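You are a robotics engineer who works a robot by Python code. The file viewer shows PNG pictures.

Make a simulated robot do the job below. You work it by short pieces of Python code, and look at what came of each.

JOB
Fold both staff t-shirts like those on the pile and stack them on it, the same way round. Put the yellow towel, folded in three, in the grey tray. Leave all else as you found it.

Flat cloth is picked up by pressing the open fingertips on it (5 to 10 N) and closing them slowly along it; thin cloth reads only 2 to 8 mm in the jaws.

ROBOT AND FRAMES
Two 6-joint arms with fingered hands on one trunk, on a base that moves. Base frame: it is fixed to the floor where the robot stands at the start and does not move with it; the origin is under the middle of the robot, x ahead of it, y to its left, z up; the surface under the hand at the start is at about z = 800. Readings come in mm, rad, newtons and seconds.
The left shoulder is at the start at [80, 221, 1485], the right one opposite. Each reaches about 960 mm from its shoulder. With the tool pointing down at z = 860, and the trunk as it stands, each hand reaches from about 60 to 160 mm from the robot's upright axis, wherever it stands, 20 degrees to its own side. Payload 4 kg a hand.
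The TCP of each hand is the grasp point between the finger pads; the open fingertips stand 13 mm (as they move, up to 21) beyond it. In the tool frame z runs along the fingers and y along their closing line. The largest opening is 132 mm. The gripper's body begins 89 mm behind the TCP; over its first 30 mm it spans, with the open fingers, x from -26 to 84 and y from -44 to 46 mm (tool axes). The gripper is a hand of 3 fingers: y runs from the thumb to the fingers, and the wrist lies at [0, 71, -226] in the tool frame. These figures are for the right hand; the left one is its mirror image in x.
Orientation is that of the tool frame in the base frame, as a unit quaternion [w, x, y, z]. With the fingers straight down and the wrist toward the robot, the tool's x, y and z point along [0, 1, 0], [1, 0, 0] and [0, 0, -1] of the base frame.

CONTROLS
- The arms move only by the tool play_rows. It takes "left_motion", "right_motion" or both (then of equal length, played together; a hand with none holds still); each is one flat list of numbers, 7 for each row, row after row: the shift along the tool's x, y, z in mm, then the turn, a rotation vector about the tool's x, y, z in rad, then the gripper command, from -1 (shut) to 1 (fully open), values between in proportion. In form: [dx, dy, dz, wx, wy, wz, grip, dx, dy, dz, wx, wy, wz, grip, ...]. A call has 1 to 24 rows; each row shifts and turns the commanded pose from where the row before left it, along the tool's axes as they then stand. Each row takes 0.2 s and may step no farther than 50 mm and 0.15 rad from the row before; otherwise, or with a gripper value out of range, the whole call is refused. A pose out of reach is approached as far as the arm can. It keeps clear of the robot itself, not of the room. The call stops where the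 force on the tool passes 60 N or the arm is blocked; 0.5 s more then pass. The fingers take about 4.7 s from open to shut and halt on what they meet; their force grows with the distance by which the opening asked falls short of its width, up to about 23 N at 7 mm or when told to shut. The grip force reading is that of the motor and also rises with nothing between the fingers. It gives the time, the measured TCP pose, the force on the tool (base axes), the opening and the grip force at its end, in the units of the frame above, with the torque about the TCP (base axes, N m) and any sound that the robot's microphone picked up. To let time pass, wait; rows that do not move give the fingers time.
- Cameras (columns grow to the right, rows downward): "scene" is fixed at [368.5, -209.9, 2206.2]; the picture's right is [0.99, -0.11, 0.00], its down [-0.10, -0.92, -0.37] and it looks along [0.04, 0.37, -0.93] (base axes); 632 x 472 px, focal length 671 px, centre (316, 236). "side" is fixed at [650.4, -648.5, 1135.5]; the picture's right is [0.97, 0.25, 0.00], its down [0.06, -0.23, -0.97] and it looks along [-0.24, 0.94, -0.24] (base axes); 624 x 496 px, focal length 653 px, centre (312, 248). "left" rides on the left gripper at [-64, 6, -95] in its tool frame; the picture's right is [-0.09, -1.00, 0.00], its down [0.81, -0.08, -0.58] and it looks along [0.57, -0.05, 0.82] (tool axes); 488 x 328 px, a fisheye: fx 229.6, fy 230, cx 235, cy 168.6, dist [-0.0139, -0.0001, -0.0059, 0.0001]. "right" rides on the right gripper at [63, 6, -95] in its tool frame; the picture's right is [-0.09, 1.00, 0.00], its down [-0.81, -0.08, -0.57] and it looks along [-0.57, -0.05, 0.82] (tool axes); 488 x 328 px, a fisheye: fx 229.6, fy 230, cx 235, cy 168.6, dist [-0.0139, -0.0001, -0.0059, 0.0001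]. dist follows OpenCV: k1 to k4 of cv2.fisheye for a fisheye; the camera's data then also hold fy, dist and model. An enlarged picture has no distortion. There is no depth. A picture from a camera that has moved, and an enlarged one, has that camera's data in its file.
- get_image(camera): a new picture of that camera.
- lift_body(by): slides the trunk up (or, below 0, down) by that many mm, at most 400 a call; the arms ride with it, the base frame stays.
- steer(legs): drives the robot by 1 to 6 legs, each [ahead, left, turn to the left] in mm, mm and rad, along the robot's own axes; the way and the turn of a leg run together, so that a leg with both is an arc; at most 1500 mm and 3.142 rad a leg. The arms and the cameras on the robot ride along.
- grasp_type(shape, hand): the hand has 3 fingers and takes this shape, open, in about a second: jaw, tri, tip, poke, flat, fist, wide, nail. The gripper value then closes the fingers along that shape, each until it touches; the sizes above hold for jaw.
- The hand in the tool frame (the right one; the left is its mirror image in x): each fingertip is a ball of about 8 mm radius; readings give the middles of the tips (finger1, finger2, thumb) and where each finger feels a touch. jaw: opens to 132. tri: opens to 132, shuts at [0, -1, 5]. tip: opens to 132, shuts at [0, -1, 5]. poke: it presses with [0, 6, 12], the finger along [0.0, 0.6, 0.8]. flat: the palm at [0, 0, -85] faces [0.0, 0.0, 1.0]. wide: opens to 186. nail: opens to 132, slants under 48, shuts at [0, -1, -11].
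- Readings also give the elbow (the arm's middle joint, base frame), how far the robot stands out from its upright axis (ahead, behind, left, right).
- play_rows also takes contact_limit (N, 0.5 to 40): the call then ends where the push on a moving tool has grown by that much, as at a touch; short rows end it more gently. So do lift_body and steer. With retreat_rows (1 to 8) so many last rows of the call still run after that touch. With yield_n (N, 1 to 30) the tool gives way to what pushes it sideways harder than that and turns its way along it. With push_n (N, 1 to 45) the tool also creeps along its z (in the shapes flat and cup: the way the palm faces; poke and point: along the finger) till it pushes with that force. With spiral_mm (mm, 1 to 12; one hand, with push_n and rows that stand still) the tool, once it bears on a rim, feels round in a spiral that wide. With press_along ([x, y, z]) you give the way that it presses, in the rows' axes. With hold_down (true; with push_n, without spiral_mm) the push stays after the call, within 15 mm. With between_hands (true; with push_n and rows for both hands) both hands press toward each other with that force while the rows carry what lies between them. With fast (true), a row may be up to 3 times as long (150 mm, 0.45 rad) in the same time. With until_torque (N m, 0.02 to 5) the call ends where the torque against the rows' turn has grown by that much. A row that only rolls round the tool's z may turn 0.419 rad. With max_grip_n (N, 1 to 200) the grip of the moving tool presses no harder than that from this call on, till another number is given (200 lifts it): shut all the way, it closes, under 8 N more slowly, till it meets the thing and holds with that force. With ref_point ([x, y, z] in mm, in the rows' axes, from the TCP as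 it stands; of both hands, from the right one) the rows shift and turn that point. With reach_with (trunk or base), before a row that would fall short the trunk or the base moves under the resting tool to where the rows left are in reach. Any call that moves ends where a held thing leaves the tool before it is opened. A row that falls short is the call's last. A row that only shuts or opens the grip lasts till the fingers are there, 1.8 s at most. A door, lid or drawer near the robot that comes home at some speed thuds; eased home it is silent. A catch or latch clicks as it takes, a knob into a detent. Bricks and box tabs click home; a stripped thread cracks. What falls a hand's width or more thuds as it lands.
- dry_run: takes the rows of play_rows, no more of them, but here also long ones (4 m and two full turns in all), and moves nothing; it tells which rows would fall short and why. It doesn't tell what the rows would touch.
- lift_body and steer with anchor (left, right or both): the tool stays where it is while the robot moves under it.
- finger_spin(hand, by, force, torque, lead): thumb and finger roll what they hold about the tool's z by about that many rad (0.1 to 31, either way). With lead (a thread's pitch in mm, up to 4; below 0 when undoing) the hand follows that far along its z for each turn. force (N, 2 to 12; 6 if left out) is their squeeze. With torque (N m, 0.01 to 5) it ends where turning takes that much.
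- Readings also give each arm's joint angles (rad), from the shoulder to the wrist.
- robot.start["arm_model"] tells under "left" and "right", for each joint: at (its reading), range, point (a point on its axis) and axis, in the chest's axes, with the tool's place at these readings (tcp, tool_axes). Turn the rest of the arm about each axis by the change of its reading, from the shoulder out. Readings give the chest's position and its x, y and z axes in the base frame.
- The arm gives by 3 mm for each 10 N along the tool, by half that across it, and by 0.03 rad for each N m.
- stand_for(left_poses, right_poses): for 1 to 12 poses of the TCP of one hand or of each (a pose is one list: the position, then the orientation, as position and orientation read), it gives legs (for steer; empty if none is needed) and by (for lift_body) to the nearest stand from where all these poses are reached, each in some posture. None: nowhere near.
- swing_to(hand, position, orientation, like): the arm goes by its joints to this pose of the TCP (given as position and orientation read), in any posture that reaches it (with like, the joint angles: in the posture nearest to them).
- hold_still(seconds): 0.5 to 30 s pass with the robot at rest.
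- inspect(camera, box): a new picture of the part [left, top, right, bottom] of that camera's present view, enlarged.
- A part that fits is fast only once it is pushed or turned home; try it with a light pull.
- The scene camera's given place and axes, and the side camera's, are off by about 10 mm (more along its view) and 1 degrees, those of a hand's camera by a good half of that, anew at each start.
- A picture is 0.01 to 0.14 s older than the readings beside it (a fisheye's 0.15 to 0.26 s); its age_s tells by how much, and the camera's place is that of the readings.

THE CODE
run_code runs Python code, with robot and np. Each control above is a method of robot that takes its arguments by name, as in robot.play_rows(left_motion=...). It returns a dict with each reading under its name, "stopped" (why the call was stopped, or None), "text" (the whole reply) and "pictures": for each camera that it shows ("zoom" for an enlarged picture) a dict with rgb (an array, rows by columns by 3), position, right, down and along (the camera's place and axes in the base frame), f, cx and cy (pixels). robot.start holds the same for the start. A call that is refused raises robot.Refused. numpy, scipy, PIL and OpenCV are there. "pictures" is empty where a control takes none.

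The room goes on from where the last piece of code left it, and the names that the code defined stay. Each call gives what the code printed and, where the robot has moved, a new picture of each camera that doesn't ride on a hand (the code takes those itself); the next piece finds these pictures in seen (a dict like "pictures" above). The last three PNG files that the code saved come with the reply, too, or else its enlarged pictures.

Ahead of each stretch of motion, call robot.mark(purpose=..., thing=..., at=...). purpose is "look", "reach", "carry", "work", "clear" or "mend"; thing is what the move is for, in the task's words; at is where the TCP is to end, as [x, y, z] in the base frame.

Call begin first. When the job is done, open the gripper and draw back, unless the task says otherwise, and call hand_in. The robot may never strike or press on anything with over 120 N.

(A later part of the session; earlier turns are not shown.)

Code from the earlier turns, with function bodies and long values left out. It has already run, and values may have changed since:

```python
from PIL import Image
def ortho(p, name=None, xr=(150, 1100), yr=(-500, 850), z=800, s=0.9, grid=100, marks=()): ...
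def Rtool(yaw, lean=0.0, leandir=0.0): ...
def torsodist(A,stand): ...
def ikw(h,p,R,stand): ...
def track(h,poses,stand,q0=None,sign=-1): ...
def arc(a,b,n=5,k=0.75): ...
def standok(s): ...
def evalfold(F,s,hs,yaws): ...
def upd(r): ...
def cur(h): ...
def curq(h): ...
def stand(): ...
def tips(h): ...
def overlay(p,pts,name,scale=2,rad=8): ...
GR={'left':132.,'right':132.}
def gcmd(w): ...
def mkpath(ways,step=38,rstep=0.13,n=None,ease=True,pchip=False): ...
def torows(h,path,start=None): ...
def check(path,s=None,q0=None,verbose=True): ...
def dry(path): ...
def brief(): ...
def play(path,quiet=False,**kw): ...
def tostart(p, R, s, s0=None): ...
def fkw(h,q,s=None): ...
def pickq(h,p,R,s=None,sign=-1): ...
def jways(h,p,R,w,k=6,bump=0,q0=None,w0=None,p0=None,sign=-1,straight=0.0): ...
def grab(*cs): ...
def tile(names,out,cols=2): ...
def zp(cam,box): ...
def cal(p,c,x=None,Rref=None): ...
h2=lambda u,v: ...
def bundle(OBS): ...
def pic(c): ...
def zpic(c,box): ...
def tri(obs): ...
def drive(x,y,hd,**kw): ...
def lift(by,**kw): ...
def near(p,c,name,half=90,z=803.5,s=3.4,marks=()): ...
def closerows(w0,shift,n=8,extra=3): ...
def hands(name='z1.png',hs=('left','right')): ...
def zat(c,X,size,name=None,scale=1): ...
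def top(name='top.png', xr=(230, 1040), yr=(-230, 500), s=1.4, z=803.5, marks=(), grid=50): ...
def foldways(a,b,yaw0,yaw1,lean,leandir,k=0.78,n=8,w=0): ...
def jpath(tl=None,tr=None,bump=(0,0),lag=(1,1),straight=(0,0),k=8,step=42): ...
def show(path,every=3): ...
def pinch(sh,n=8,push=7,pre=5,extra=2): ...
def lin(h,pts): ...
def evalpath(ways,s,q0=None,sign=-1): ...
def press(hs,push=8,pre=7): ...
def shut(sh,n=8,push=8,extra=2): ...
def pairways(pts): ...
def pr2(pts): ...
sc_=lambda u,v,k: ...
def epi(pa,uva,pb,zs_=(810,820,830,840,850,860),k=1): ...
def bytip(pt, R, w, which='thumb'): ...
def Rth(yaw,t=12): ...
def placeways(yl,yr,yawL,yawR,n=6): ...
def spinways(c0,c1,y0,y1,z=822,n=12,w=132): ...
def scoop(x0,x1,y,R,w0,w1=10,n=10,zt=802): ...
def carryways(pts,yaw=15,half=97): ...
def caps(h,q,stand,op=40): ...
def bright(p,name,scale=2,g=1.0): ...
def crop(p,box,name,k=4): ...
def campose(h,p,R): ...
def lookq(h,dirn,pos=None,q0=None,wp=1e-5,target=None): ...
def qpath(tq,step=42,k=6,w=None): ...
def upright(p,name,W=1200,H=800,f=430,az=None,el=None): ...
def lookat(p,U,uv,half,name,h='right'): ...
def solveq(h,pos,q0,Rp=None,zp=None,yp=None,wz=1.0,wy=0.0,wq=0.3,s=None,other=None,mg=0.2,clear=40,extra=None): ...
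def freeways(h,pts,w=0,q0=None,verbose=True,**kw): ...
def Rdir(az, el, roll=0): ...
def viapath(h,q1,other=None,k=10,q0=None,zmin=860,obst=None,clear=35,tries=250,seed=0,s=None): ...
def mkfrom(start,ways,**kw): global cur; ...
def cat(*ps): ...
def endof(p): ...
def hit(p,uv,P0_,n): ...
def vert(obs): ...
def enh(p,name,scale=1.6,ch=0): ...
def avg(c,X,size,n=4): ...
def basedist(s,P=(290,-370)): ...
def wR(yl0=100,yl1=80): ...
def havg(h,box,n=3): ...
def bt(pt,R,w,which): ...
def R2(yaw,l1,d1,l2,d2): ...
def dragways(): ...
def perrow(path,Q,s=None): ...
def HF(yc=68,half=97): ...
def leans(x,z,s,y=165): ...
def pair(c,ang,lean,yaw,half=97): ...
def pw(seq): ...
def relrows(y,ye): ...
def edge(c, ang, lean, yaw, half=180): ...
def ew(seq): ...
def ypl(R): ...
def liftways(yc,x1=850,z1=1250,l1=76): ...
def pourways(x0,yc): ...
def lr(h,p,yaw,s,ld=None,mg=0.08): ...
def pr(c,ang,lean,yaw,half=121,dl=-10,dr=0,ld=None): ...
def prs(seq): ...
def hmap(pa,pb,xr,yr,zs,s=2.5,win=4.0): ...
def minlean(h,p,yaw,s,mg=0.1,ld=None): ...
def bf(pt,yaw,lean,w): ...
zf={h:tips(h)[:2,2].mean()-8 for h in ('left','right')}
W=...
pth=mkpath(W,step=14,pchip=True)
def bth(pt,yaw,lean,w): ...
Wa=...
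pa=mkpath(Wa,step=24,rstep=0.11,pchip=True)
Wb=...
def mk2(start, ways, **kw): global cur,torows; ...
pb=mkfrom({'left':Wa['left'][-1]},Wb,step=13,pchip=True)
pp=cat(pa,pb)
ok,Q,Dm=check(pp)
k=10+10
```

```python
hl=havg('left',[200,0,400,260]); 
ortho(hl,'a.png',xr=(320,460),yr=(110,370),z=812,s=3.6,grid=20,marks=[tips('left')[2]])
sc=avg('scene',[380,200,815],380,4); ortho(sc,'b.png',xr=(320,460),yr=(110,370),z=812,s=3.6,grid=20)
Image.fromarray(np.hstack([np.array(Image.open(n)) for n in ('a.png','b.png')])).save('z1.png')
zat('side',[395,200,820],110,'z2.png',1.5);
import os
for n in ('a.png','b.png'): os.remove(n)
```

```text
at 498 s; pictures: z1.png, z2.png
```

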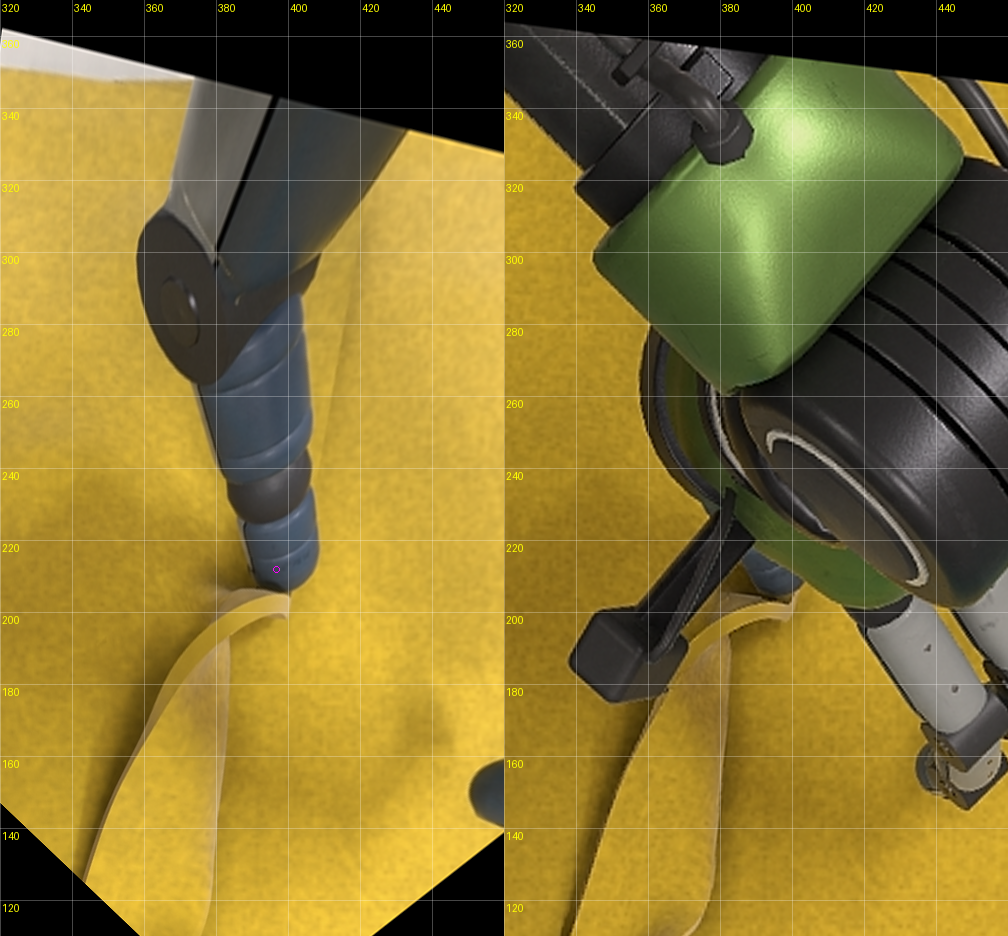

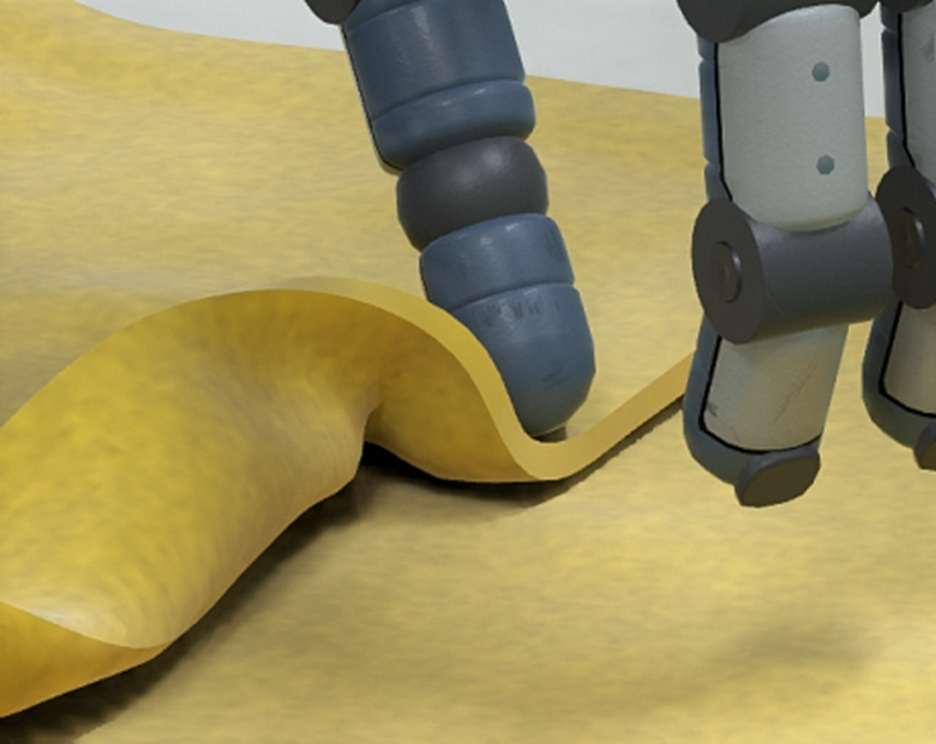

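```python
Wc={'left':[bth((388,219,817),-45,15,60),bth((362,208,816),-42,15,60),bth((348,182,815),-38,15,60),bth((360,156,814.5),-35,15,60),bth((385,140,814.5),-35,15,60),bth((407,131,815),-35,15,60)]}
pc=mkpath(Wc,step=12); ok,Q,Dm=check(pc)
if ok and Dm[0]>25:
    robot.mark(purpose='mend',thing='yellow towel',at=[float(v) for v in Wc['left'][-1][0]])
    play(pc)
    print(np.round(tips('left')))
    zat('side',[370,120,830],260,'z2.png',1.7);
    hl=pic('left'); ortho(hl,'z1.png',xr=(300,460),yr=(40,300),z=815,s=3.6,grid=20,marks=[tips('left')[2]])
```

```text
left rows 14 margin 0.24 jump 0.06 bad [] q [-0.81  0.32  0.91  0.09 -1.66  0.19]
clear arm/room/torso [ 47.  48. 113.] at [7 0 0]
left [437.2, 110.0, 837.5] F [-0.2, 0.5, 0.3] w 60.0 gf 0.0 tipz [834.2 834.7 815.7]
right [261.4, 114.5, 792.9] F [1.1, -2.2, 4.3] w 59.6 gf 0.1 tipz [805.4 804.6 757. ]
t 501.7 stand [ 4.6600e+01  2.2070e+02 -4.0000e-03  1.5655e+03] stopped None
[[460.  78. 842.]
 [474.  98. 843.]
 [407. 132. 824.]]
at 502 s; pictures: scene, side, z2.png, z1.png
```

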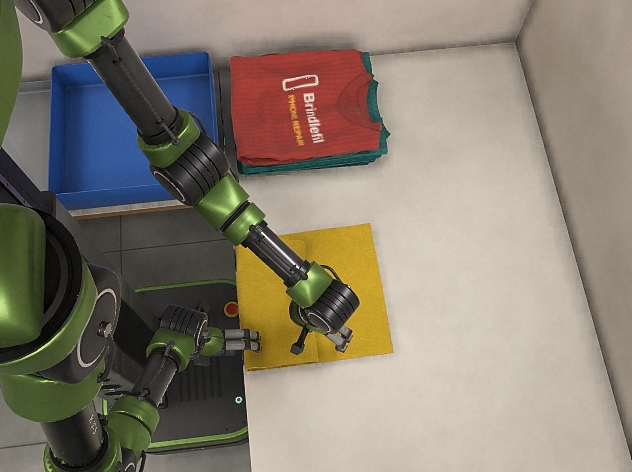

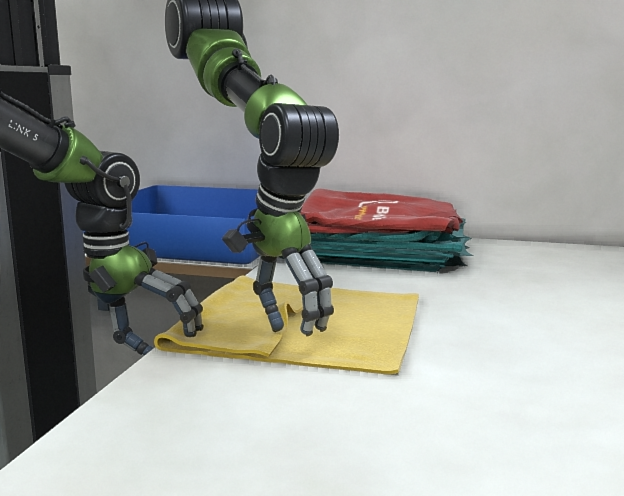

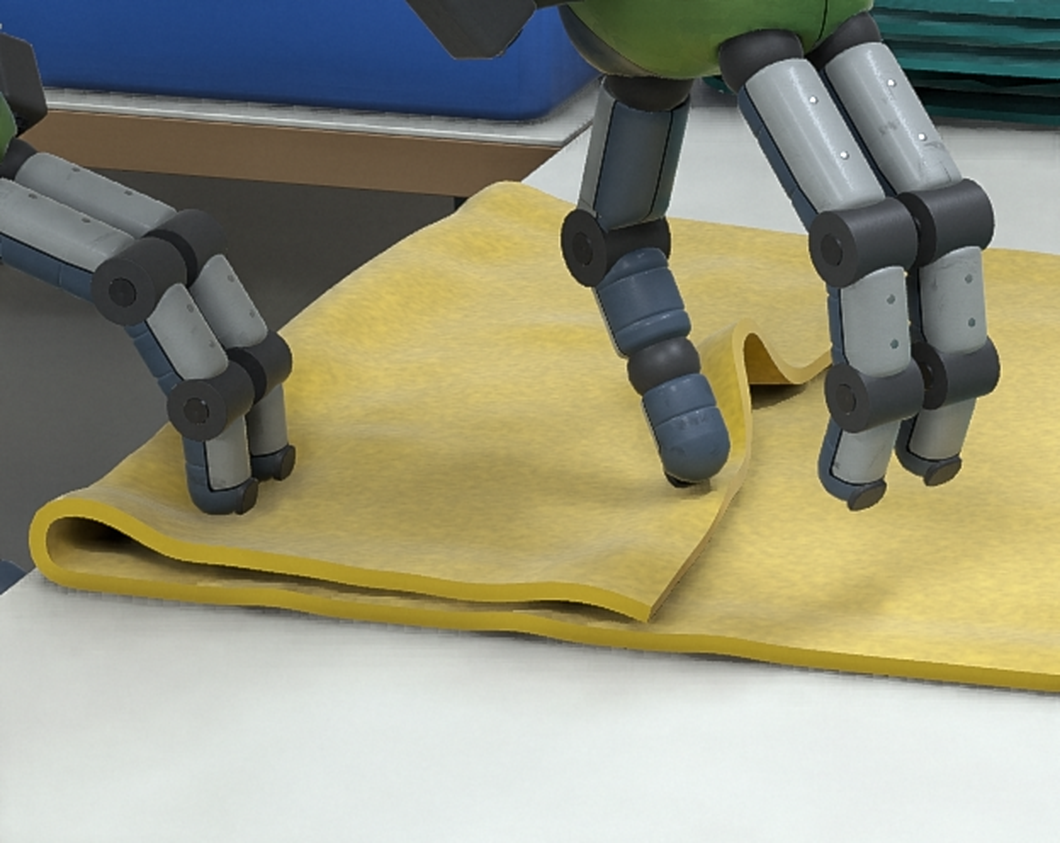

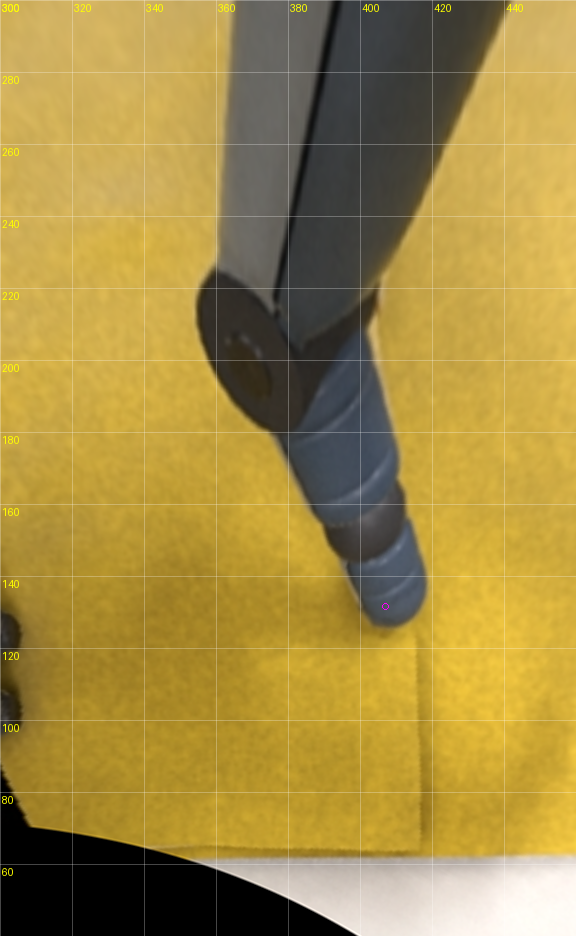

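```python
Wc={'left':[bth((404,134,838),-34,17,60),bth((396,190,850),-26,19,60),bth((388,245,830),-18,15,60)]}
pc=mkpath(Wc,step=24); ok,Q,Dm=check(pc)
if ok and Dm[0]>25:
    robot.mark(purpose='mend',thing='yellow towel',at=[float(v) for v in Wc['left'][-1][0]])
    play(pc)
    zat('side',[370,120,830],260,'z2.png',1.7);
    hl=pic('left'); ortho(hl,'z1.png',xr=(240,480),yr=(120,400),z=810,s=3.4,grid=20,marks=[tips('left')[2]])
    top('top.png',xr=(200,620),yr=(20,420),s=2.2,z=810);
```

```text
left rows 8 margin 0.21 jump 0.13 bad [] q [-0.6   0.01  1.36  0.13 -1.8   0.29]
clear arm/room/torso [ 85.  47. 113.] at [0 0 0]
left [422.7, 233.5, 852.6] F [0.7, 0.1, -0.2] w 60.0 gf 0.1 tipz [849.4 849.8 830.8]
right [261.0, 114.5, 793.0] F [0.9, -2.6, 4.1] w 59.6 gf 0.1 tipz [805.6 804.7 757. ]
t 503.8 stand [ 4.6600e+01  2.2070e+02 -4.0000e-03  1.5655e+03] stopped None
at 504 s; pictures: scene, side, z2.png, z1.png, top.png
```

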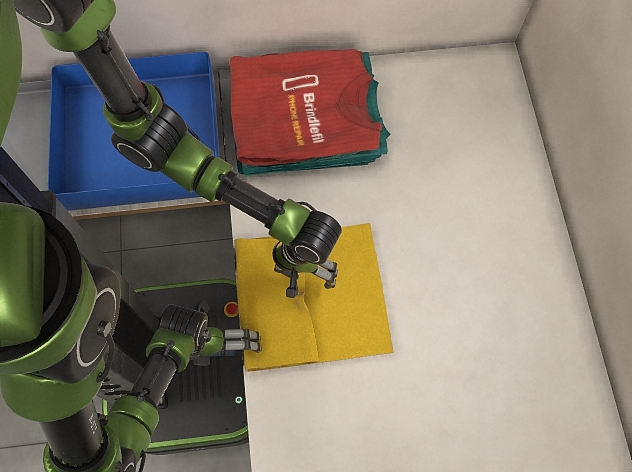

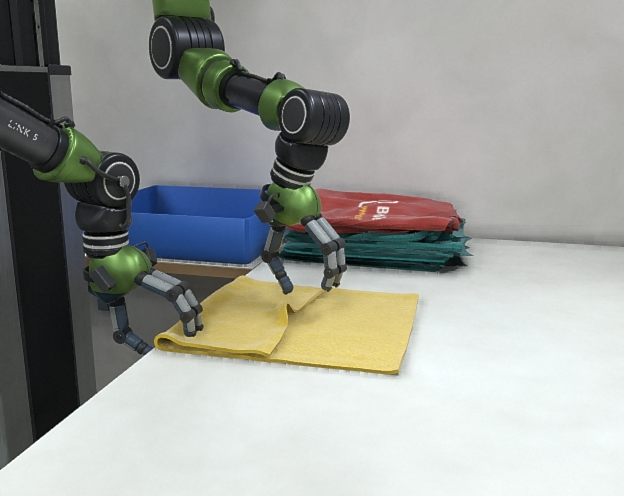

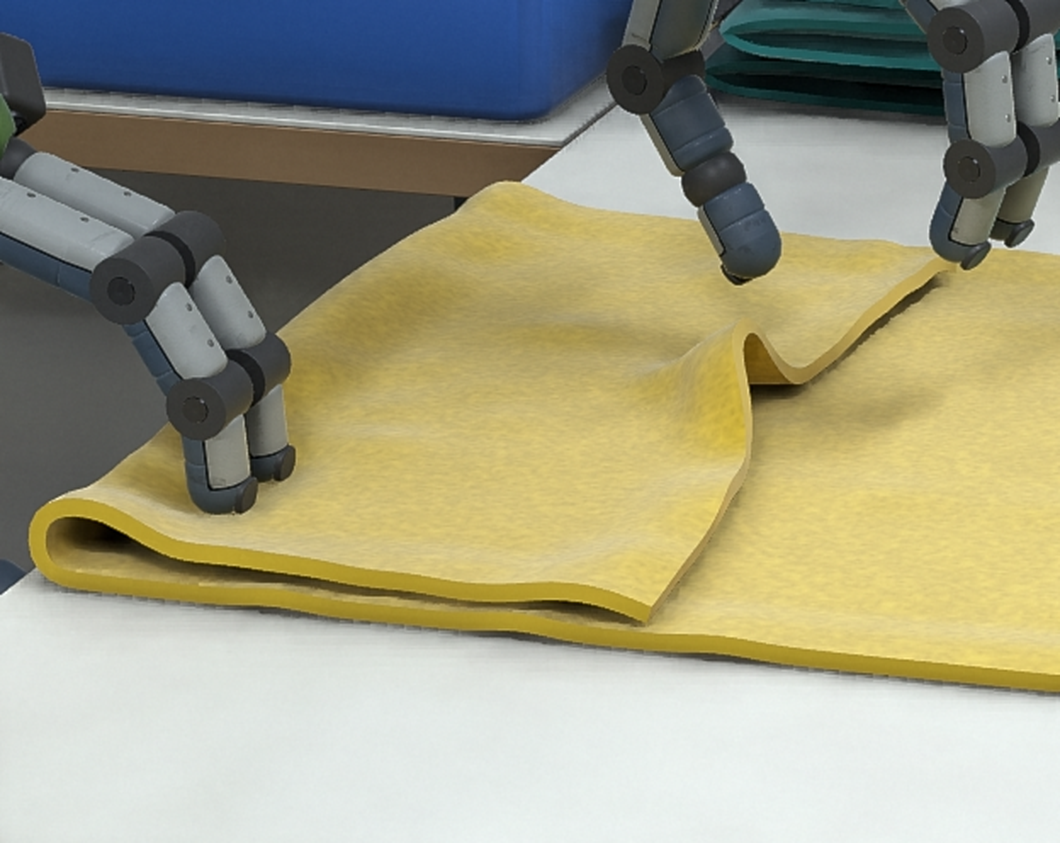

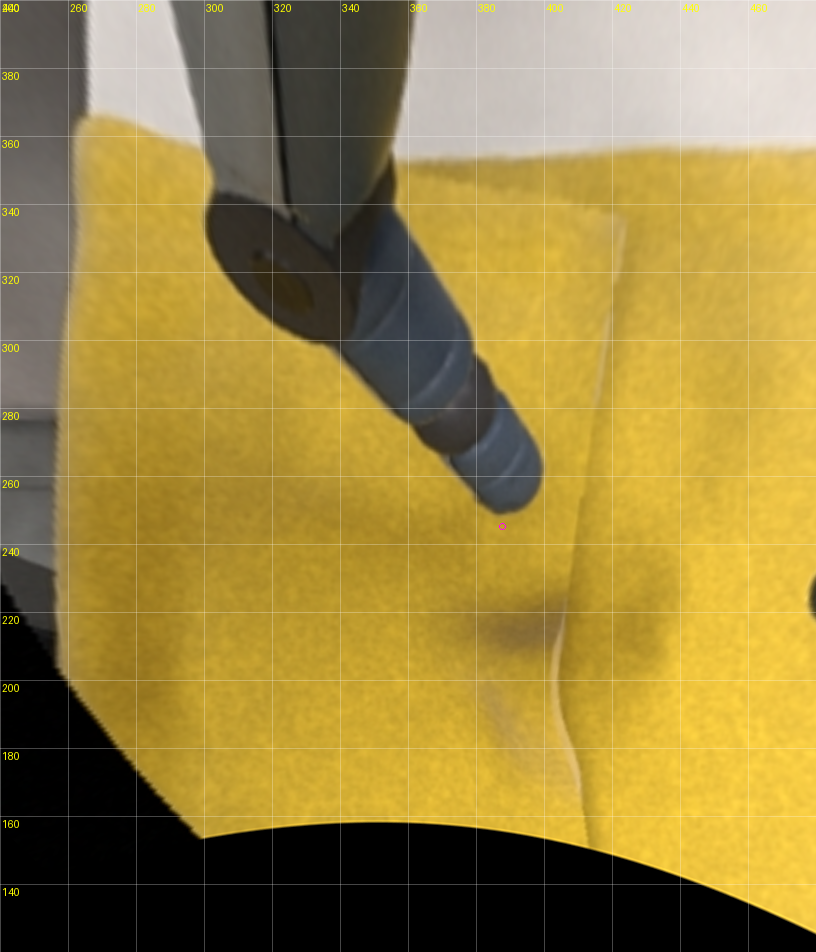

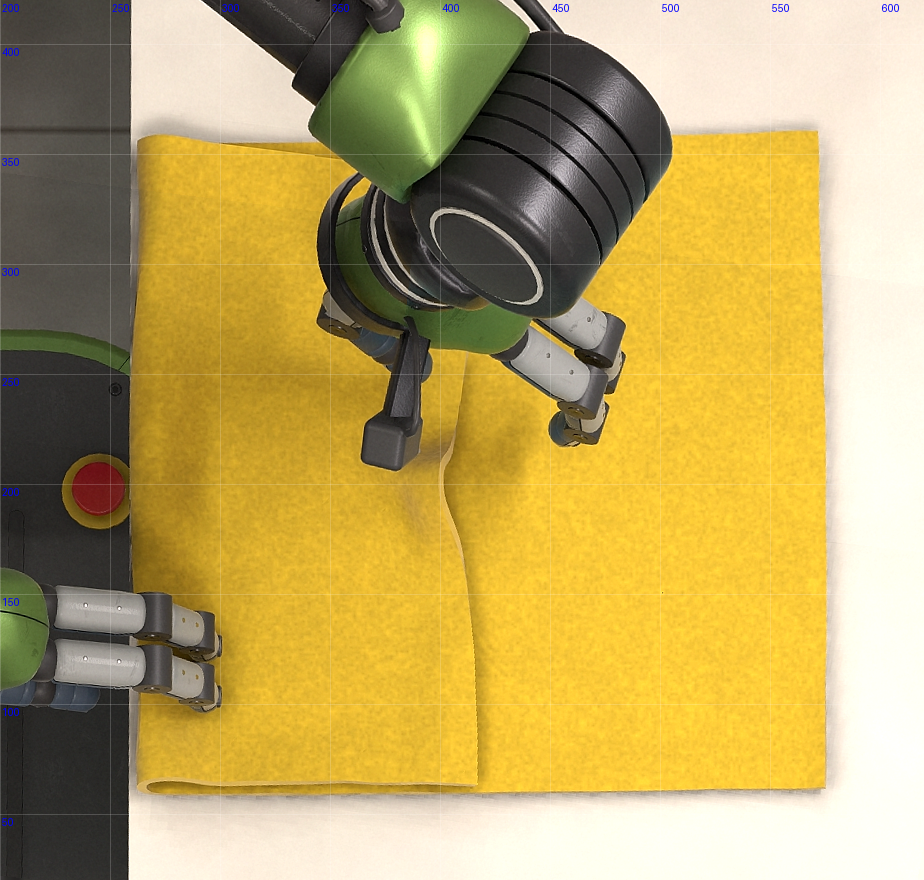

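```python
Wc={'left':[bth((391,248,818),-17,14,60),bth((392,252,810.5),-16,14,60),bth((392,266,810),-15,14,60),bth((392,279,810.5),-14,14,60),bth((388,284,826),-13,15,60)]}
pc=mkpath(Wc,step=9,pchip=True,ease=False)
Wd={'left':[bth((325,298,843),-8,19,60),bth((252,312,838),-3,23,60),bth((233,314,802),0,32,60),bf((293,314,808),0,40,60)]}
pd=mkfrom({'left':pc['left'][-1]},Wd,step=26,pchip=True)
pp=cat(pc,pd); ok,Q,Dm=check(pp); print(perrow(pp,Q))
for p_,R_,w_ in pd['left']: print(np.round(p_+R_@[0,-(w_/2+9),4.3]),end=' ')
if ok and Dm[0]>20:
    robot.mark(purpose='mend',thing='yellow towel',at=[float(v) for v in Wc['left'][-2][0]])
    play(pc,quiet=True)
    robot.mark(purpose='reach',thing='yellow towel',at=[float(v) for v in Wd['left'][-1][0]])
    play(pd)
    print({h:np.round(tips(h)).tolist() for h in ('left','right')})
    zat('side',[370,120,830],300,'z2.png',1.7);
    top('top.png',xr=(200,620),yr=(20,420),s=2.2,z=810);
    hands('z1.png')
```

```text
left rows 19 margin 0.21 jump 0.18 bad [] q [-1.23 -0.49  1.54  0.   -1.05  1.23]
clear arm/room/torso [ 28.  48. 109.] at [18  0 18]
[129, 127, 127, 131, 136, 140, 144, 150, 148, 144, 130, 114, 98, 85, 76, 56, 38, 29, 28]
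[379. 286. 838.] [361. 290. 845.] [339. 295. 850.] [318. 300. 851.] [294. 304. 850.] [270. 309. 848.] [251. 312. 846.] [237. 314. 826.] [233. 314. 801.] [233. 314. 779.] [234. 314. 767.] left [261.8, 313.6, 794.5] F [-0.4, 0.1, 0.6] w 60.2 gf 0.1 tipz [806.5 807.3 758.4]
right [260.7, 114.8, 793.0] F [1.1, -2.9, 4.5] w 59.5 gf 0.1 tipz [805.6 804.7 757. ]
t 509.6 stand [ 4.6600e+01  2.2070e+02 -4.0000e-03  1.5656e+03] stopped None
{'left': [[294.0, 301.0, 815.0], [294.0, 325.0, 815.0], [234.0, 314.0, 766.0]], 'right': [[294.0, 127.0, 814.0], [293.0, 102.0, 813.0], [234.0, 114.0, 765.0]]}
at 510 s; pictures: scene, side, z2.png, top.png, z1.png
```

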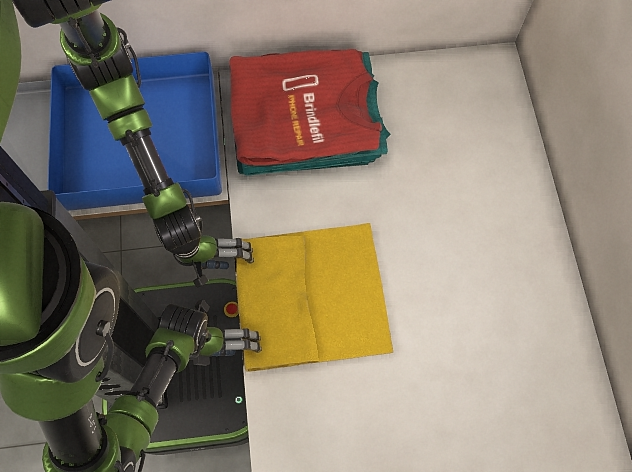

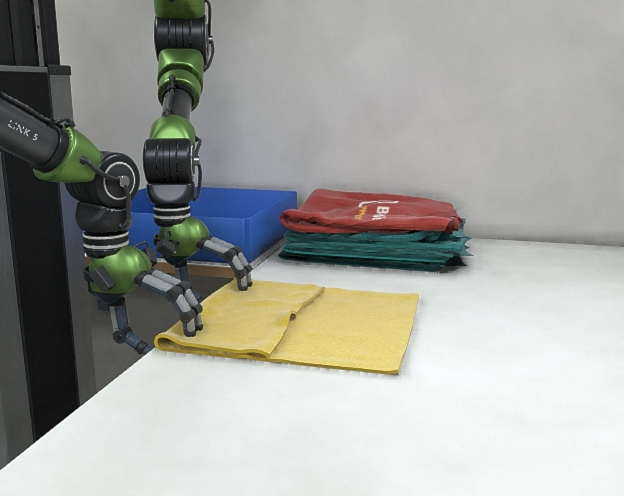

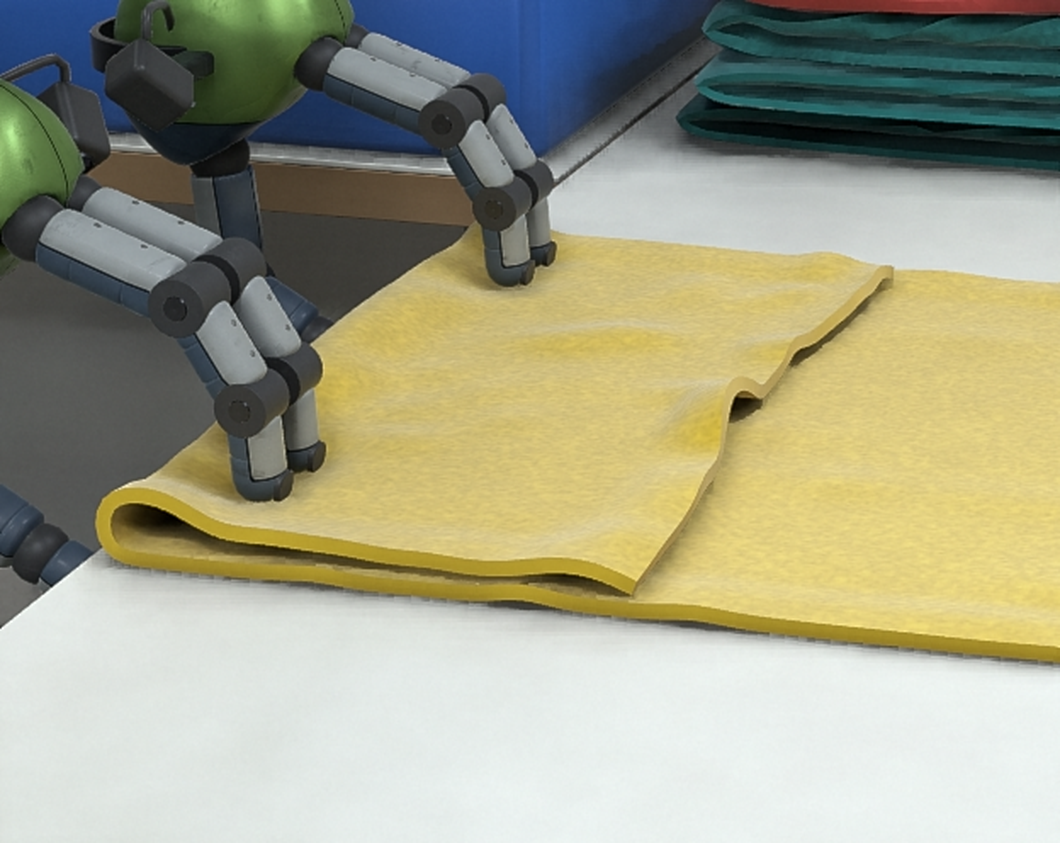

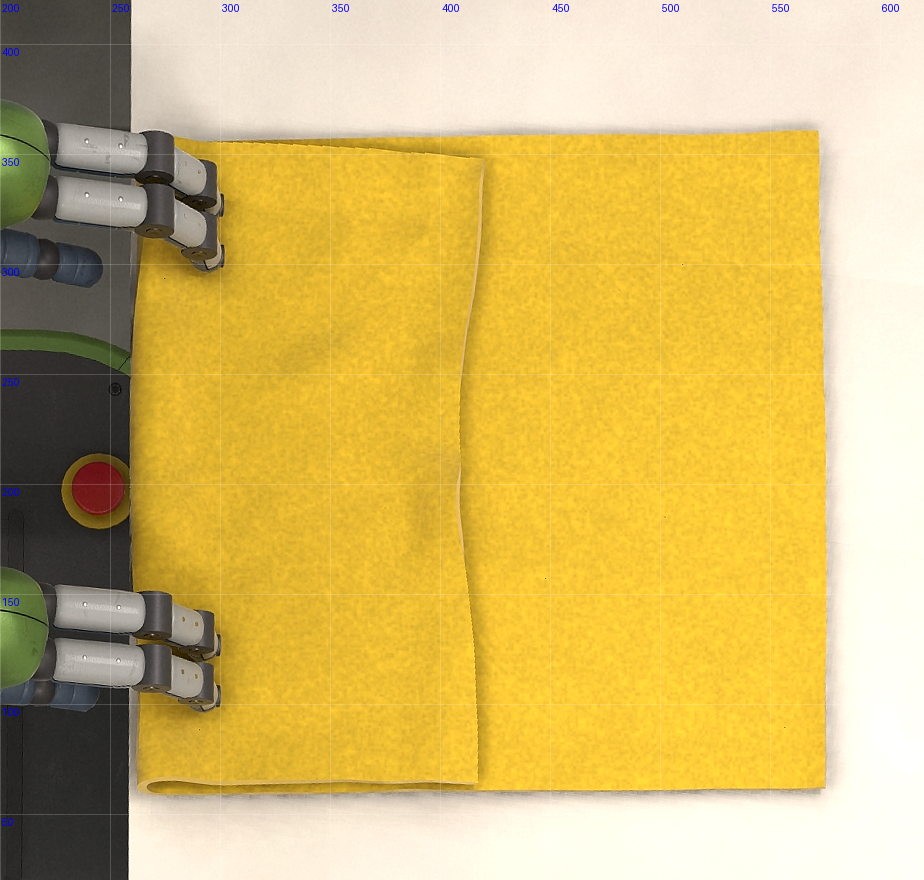

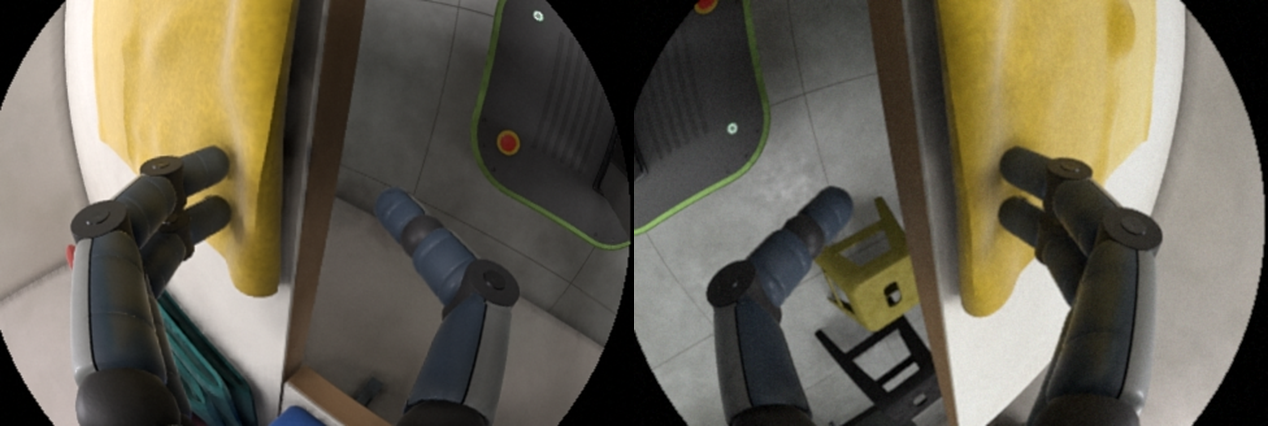

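```python
def edgegrasp(x1=263,dz={'left':0,'right':0},n=11,nd=7,pre=1):
    pth={}
    for h in ('left','right'):
        p0,R0=cur(h); w0=GR[h]; f0=p0+R0@[0,w0/2+8,5]; v=[]
        for i in range(pre): v.append((p0+[0,0,dz[h]],R0,w0))
        for i in range(1,n+1):
            w=max(w0*(1-i/n),0); wa=max(w,9); f=f0+[(x1-f0[0])*min(1,i/nd),0,dz[h]]
            v.append((f-R0@[0,wa/2+8,5],R0,w))
        v+= [v[-1]]*2; pth[h]=v
    return pth
pth=edgegrasp(263.5,{'left':-2.5,'right':0})
ok,Q,Dm=check(pth)
if ok:
    robot.mark(purpose='reach',thing='yellow towel',at=[float(v) for v in pth['right'][-1][0]])
    play(pth)
    print({h:np.round(tips(h)).tolist() for h in ('left','right')})
    zat('side',[320,100,830],260,'z2.png',1.7);
    top('top.png',xr=(200,620),yr=(20,420),s=2.2,z=808);
    hands('z1.png')
```

```text
left rows 14 margin 0.53 jump 0.02 bad [] q [-1.3  -0.52  1.6   0.   -1.07  1.31]
right rows 14 margin 0.58 jump 0.02 bad [] q [-1.25 -0.54  1.61  0.01 -1.07  1.25]
clear arm/room/torso [29. 45. 95.] at [0 0 7]
left [251.2, 313.2, 808.8] F [1.4, 0.0, 3.9] w 12.3 gf 23.2 tipz [806.4 805.8 796.9]
right [250.5, 114.6, 809.2] F [1.5, -2.2, 3.5] w 14.4 gf 22.9 tipz [806.5 806.1 796.3]
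t 513.0 stand [ 4.6600e+01  2.2070e+02 -4.0000e-03  1.5656e+03] stopped None
{'left': [[266.0, 302.0, 814.0], [262.0, 325.0, 814.0], [247.0, 313.0, 805.0]], 'right': [[262.0, 127.0, 815.0], [262.0, 102.0, 814.0], [244.0, 115.0, 804.0]]}
at 513 s; pictures: scene, side, z2.png, top.png, z1.png
```

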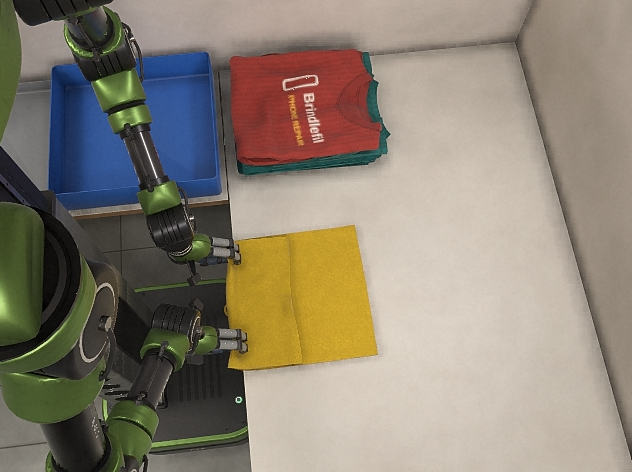

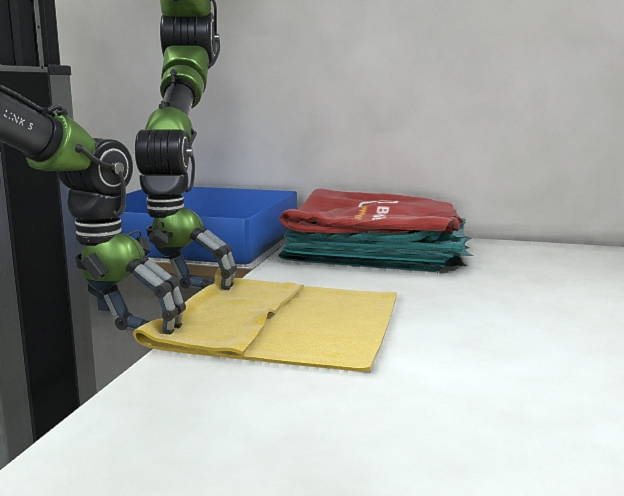

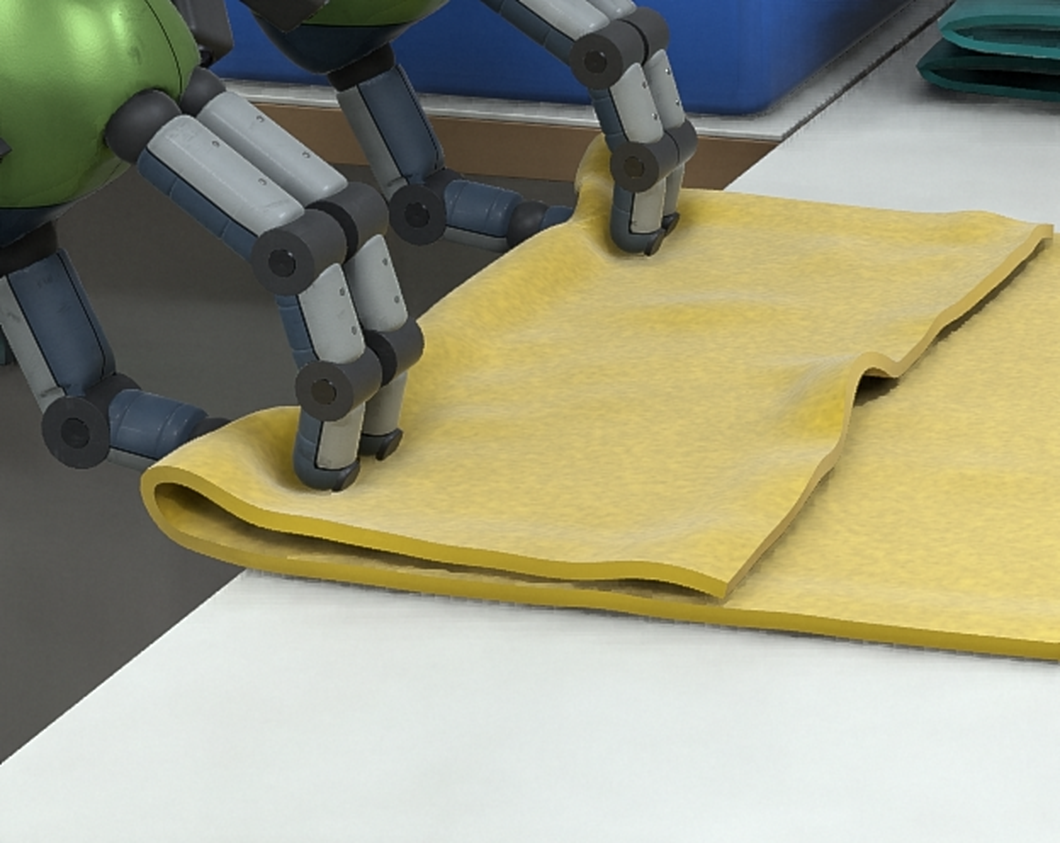

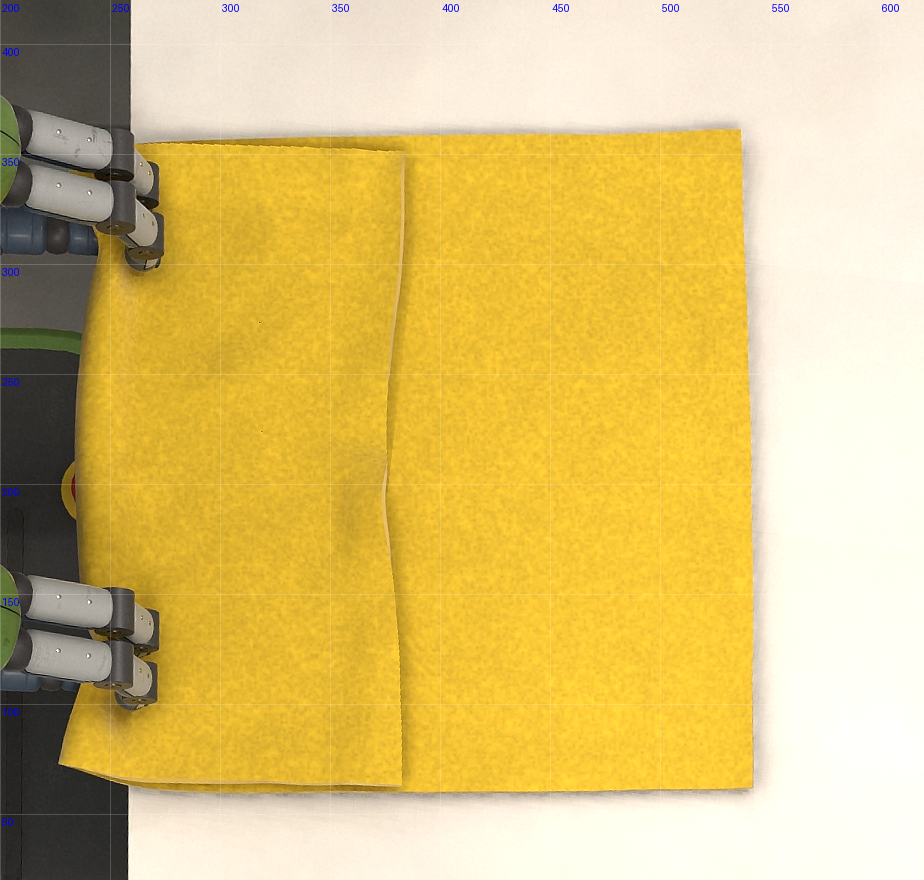

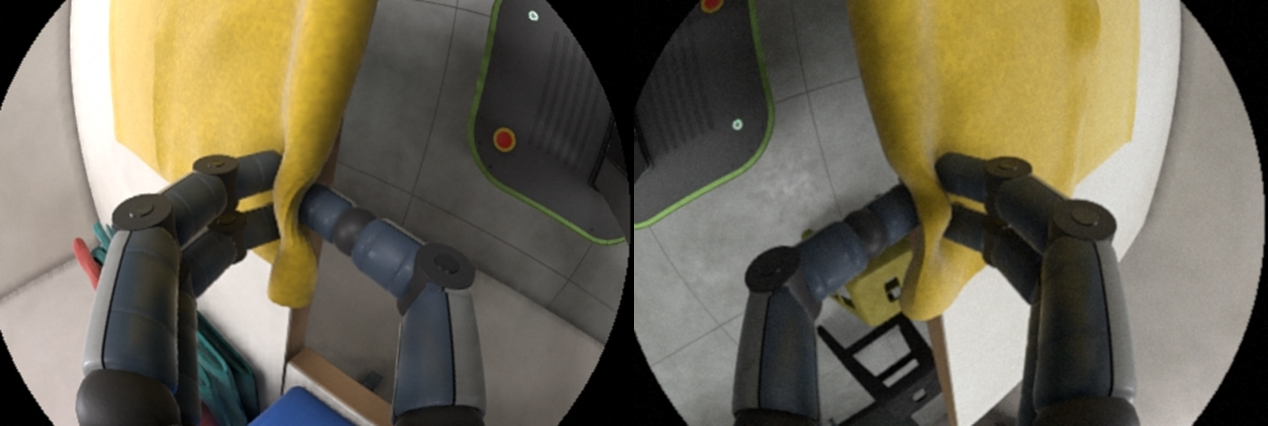

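```python
seq=[((262,214,846),0,40),((296,214.5,888),0,35),((350,215,908),0.3,29),((410,215.5,902),0.6,23),((465,216,874),0.8,14),((502,216.5,839),1,4)]
W=prs([(c,a_,l,0,99.5,0,0) for c,a_,l in seq])
pth=mkpath(W,step=22); ok,Q,Dm=check(pth)
if ok:
    robot.mark(purpose='work',thing='yellow towel',at=[504,117,839])
    play(pth)
    print({h:np.round(tips(h)).tolist() for h in ('left','right')})
    zat('side',[470,80,825],240,'z2.png',1.7);
    top('top.png',xr=(300,620),yr=(20,420),s=2.2,z=812);
    hands('z1.png')
```

```text
left rows 17 margin 0.13 jump 0.17 bad [] q [-0.28  0.27  0.97  0.17 -1.85  0.28]
right rows 17 margin 0.12 jump 0.17 bad [] q [-0.27  0.28  0.96  0.16 -1.85  0.26]
clear arm/room/torso [ 28.  71. 101.] at [15  0  0]
left [500.0, 316.3, 838.4] F [-0.2, -0.3, 0.1] w 10.4 gf 22.9 tipz [826.7 828.  829. ]
right [505.5, 118.1, 838.0] F [-0.6, 0.8, -1.1] w 12.4 gf 22.9 tipz [828.3 828.2 827.7]
t 517.9 stand [ 4.6600e+01  2.2070e+02 -4.0000e-03  1.5655e+03] stopped None
{'left': [[515.0, 304.0, 835.0], [510.0, 327.0, 836.0], [494.0, 316.0, 837.0]], 'right': [[517.0, 130.0, 836.0], [515.0, 107.0, 836.0], [497.0, 118.0, 836.0]]}
at 518 s; pictures: scene, side, z2.png, top.png, z1.png
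```

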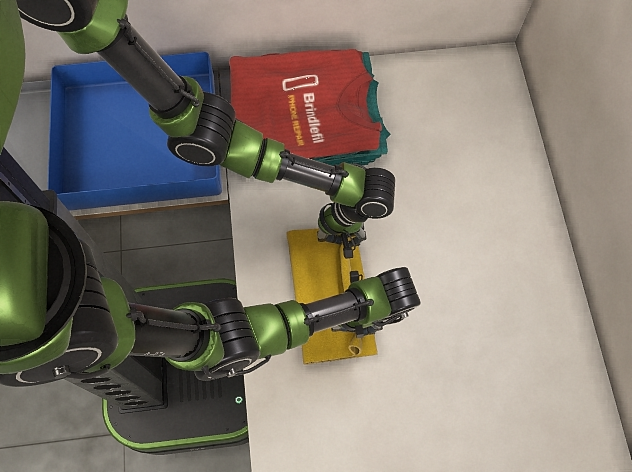

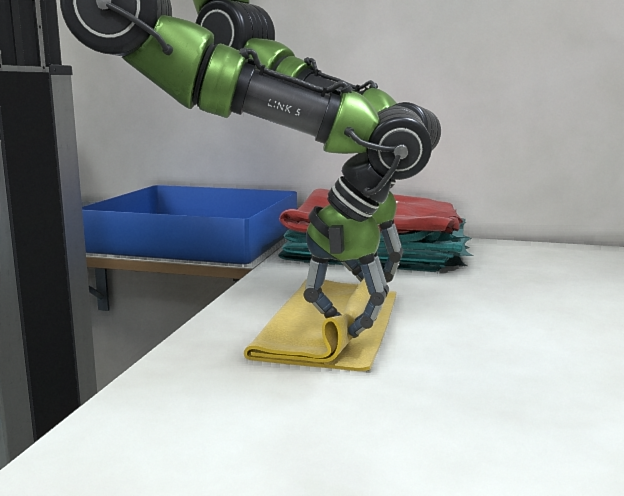

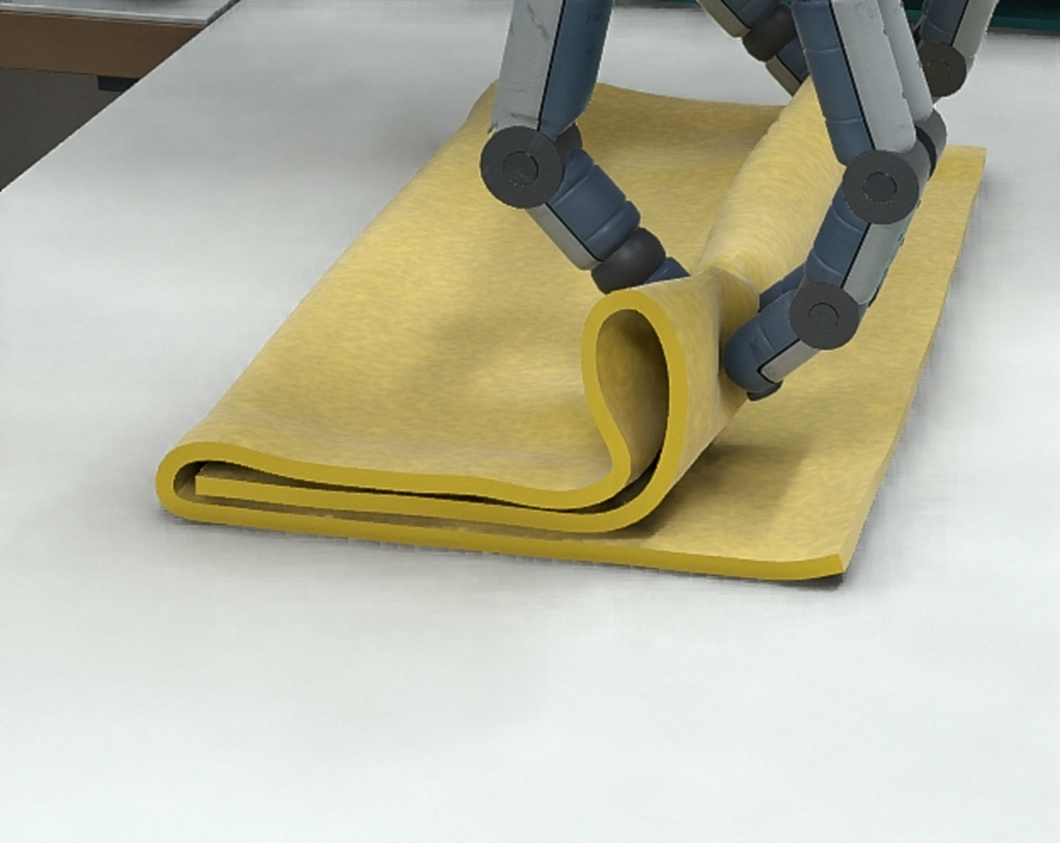

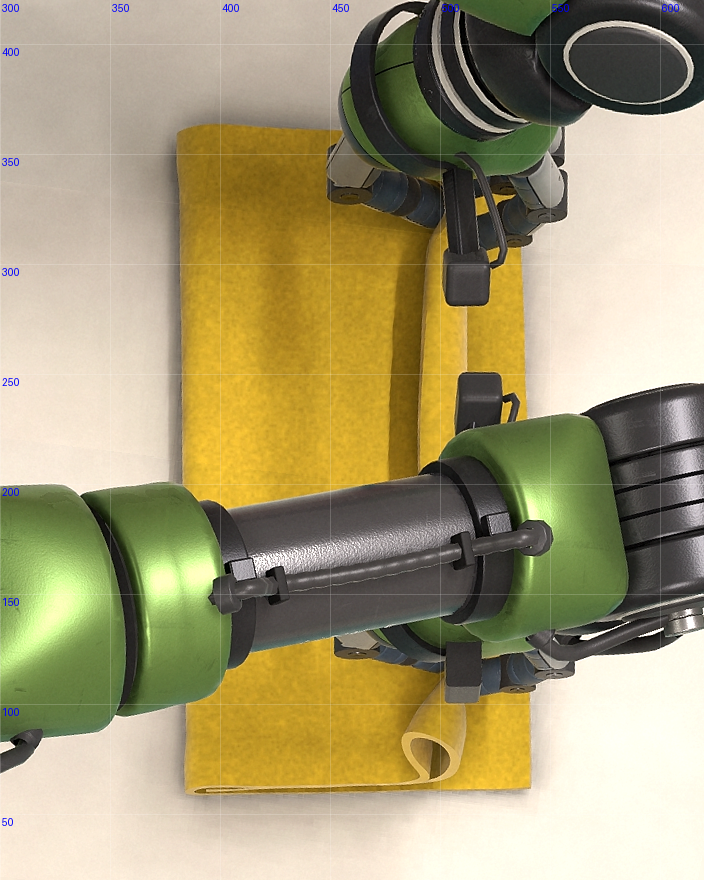

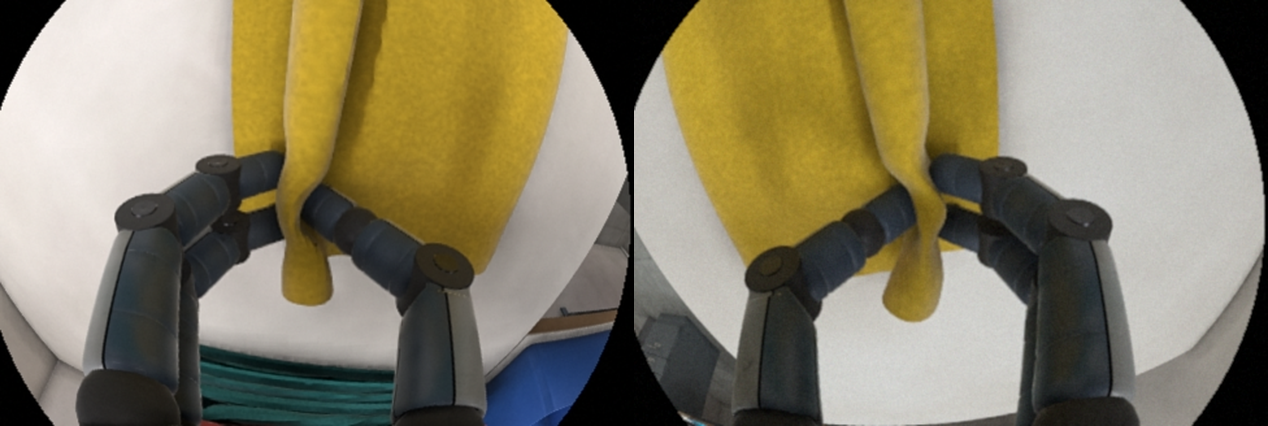

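```python
pth={}
for h,y in (('left',316.3),('right',118)):
    p0,R0=cur(h); t0=p0+R0@[0,-(11/2+9),4.3]; v=[]
    for i in range(1,12):
        w=min(11+5.3*i,62); dx=max(0,i-3)*4.2; l=4+i*1.1
        v.append(bth((t0[0]+dx,y,t0[2]-8+min(i,4)*0.2),0,l,w))
    v+= [bth((t0[0]+36,y,836),0,18,60),bth((t0[0]+30,y,848),0,20,56),bth((t0[0]+14,y,856),0,22,52)]
    pth[h]=v
ok,Q,Dm=check(pth)
if ok:
    robot.mark(purpose='clear',thing='yellow towel',at=[float(v) for v in pth['right'][-1][0]])
    play(pth)
    zat('side',[470,80,825],240,'z2.png',1.7);
    top('top.png',xr=(300,620),yr=(20,420),s=2.2,z=812);
    hands('z1.png')
```

```text
left rows 14 margin 0.17 jump 0.12 bad [] q [-0.31  0.09  1.36  0.1  -1.75  0.32]
right rows 14 margin 0.17 jump 0.13 bad [] q [-0.3   0.1   1.34  0.09 -1.75  0.29]
clear arm/room/torso [ 27. 122. 186.] at [12  0 13]
left [529.8, 316.2, 881.8] F [0.5, 0.0, 0.4] w 52.0 gf 0.0 tipz [881.6 880.8 857.4]
right [535.0, 117.2, 880.9] F [0.6, -1.0, -1.1] w 50.5 gf 0.0 tipz [879.2 881.2 855.7]
t 522.1 stand [ 4.6600e+01  2.2070e+02 -4.0000e-03  1.5655e+03] stopped None
at 522 s; pictures: scene, side, z2.png, top.png, z1.png
```

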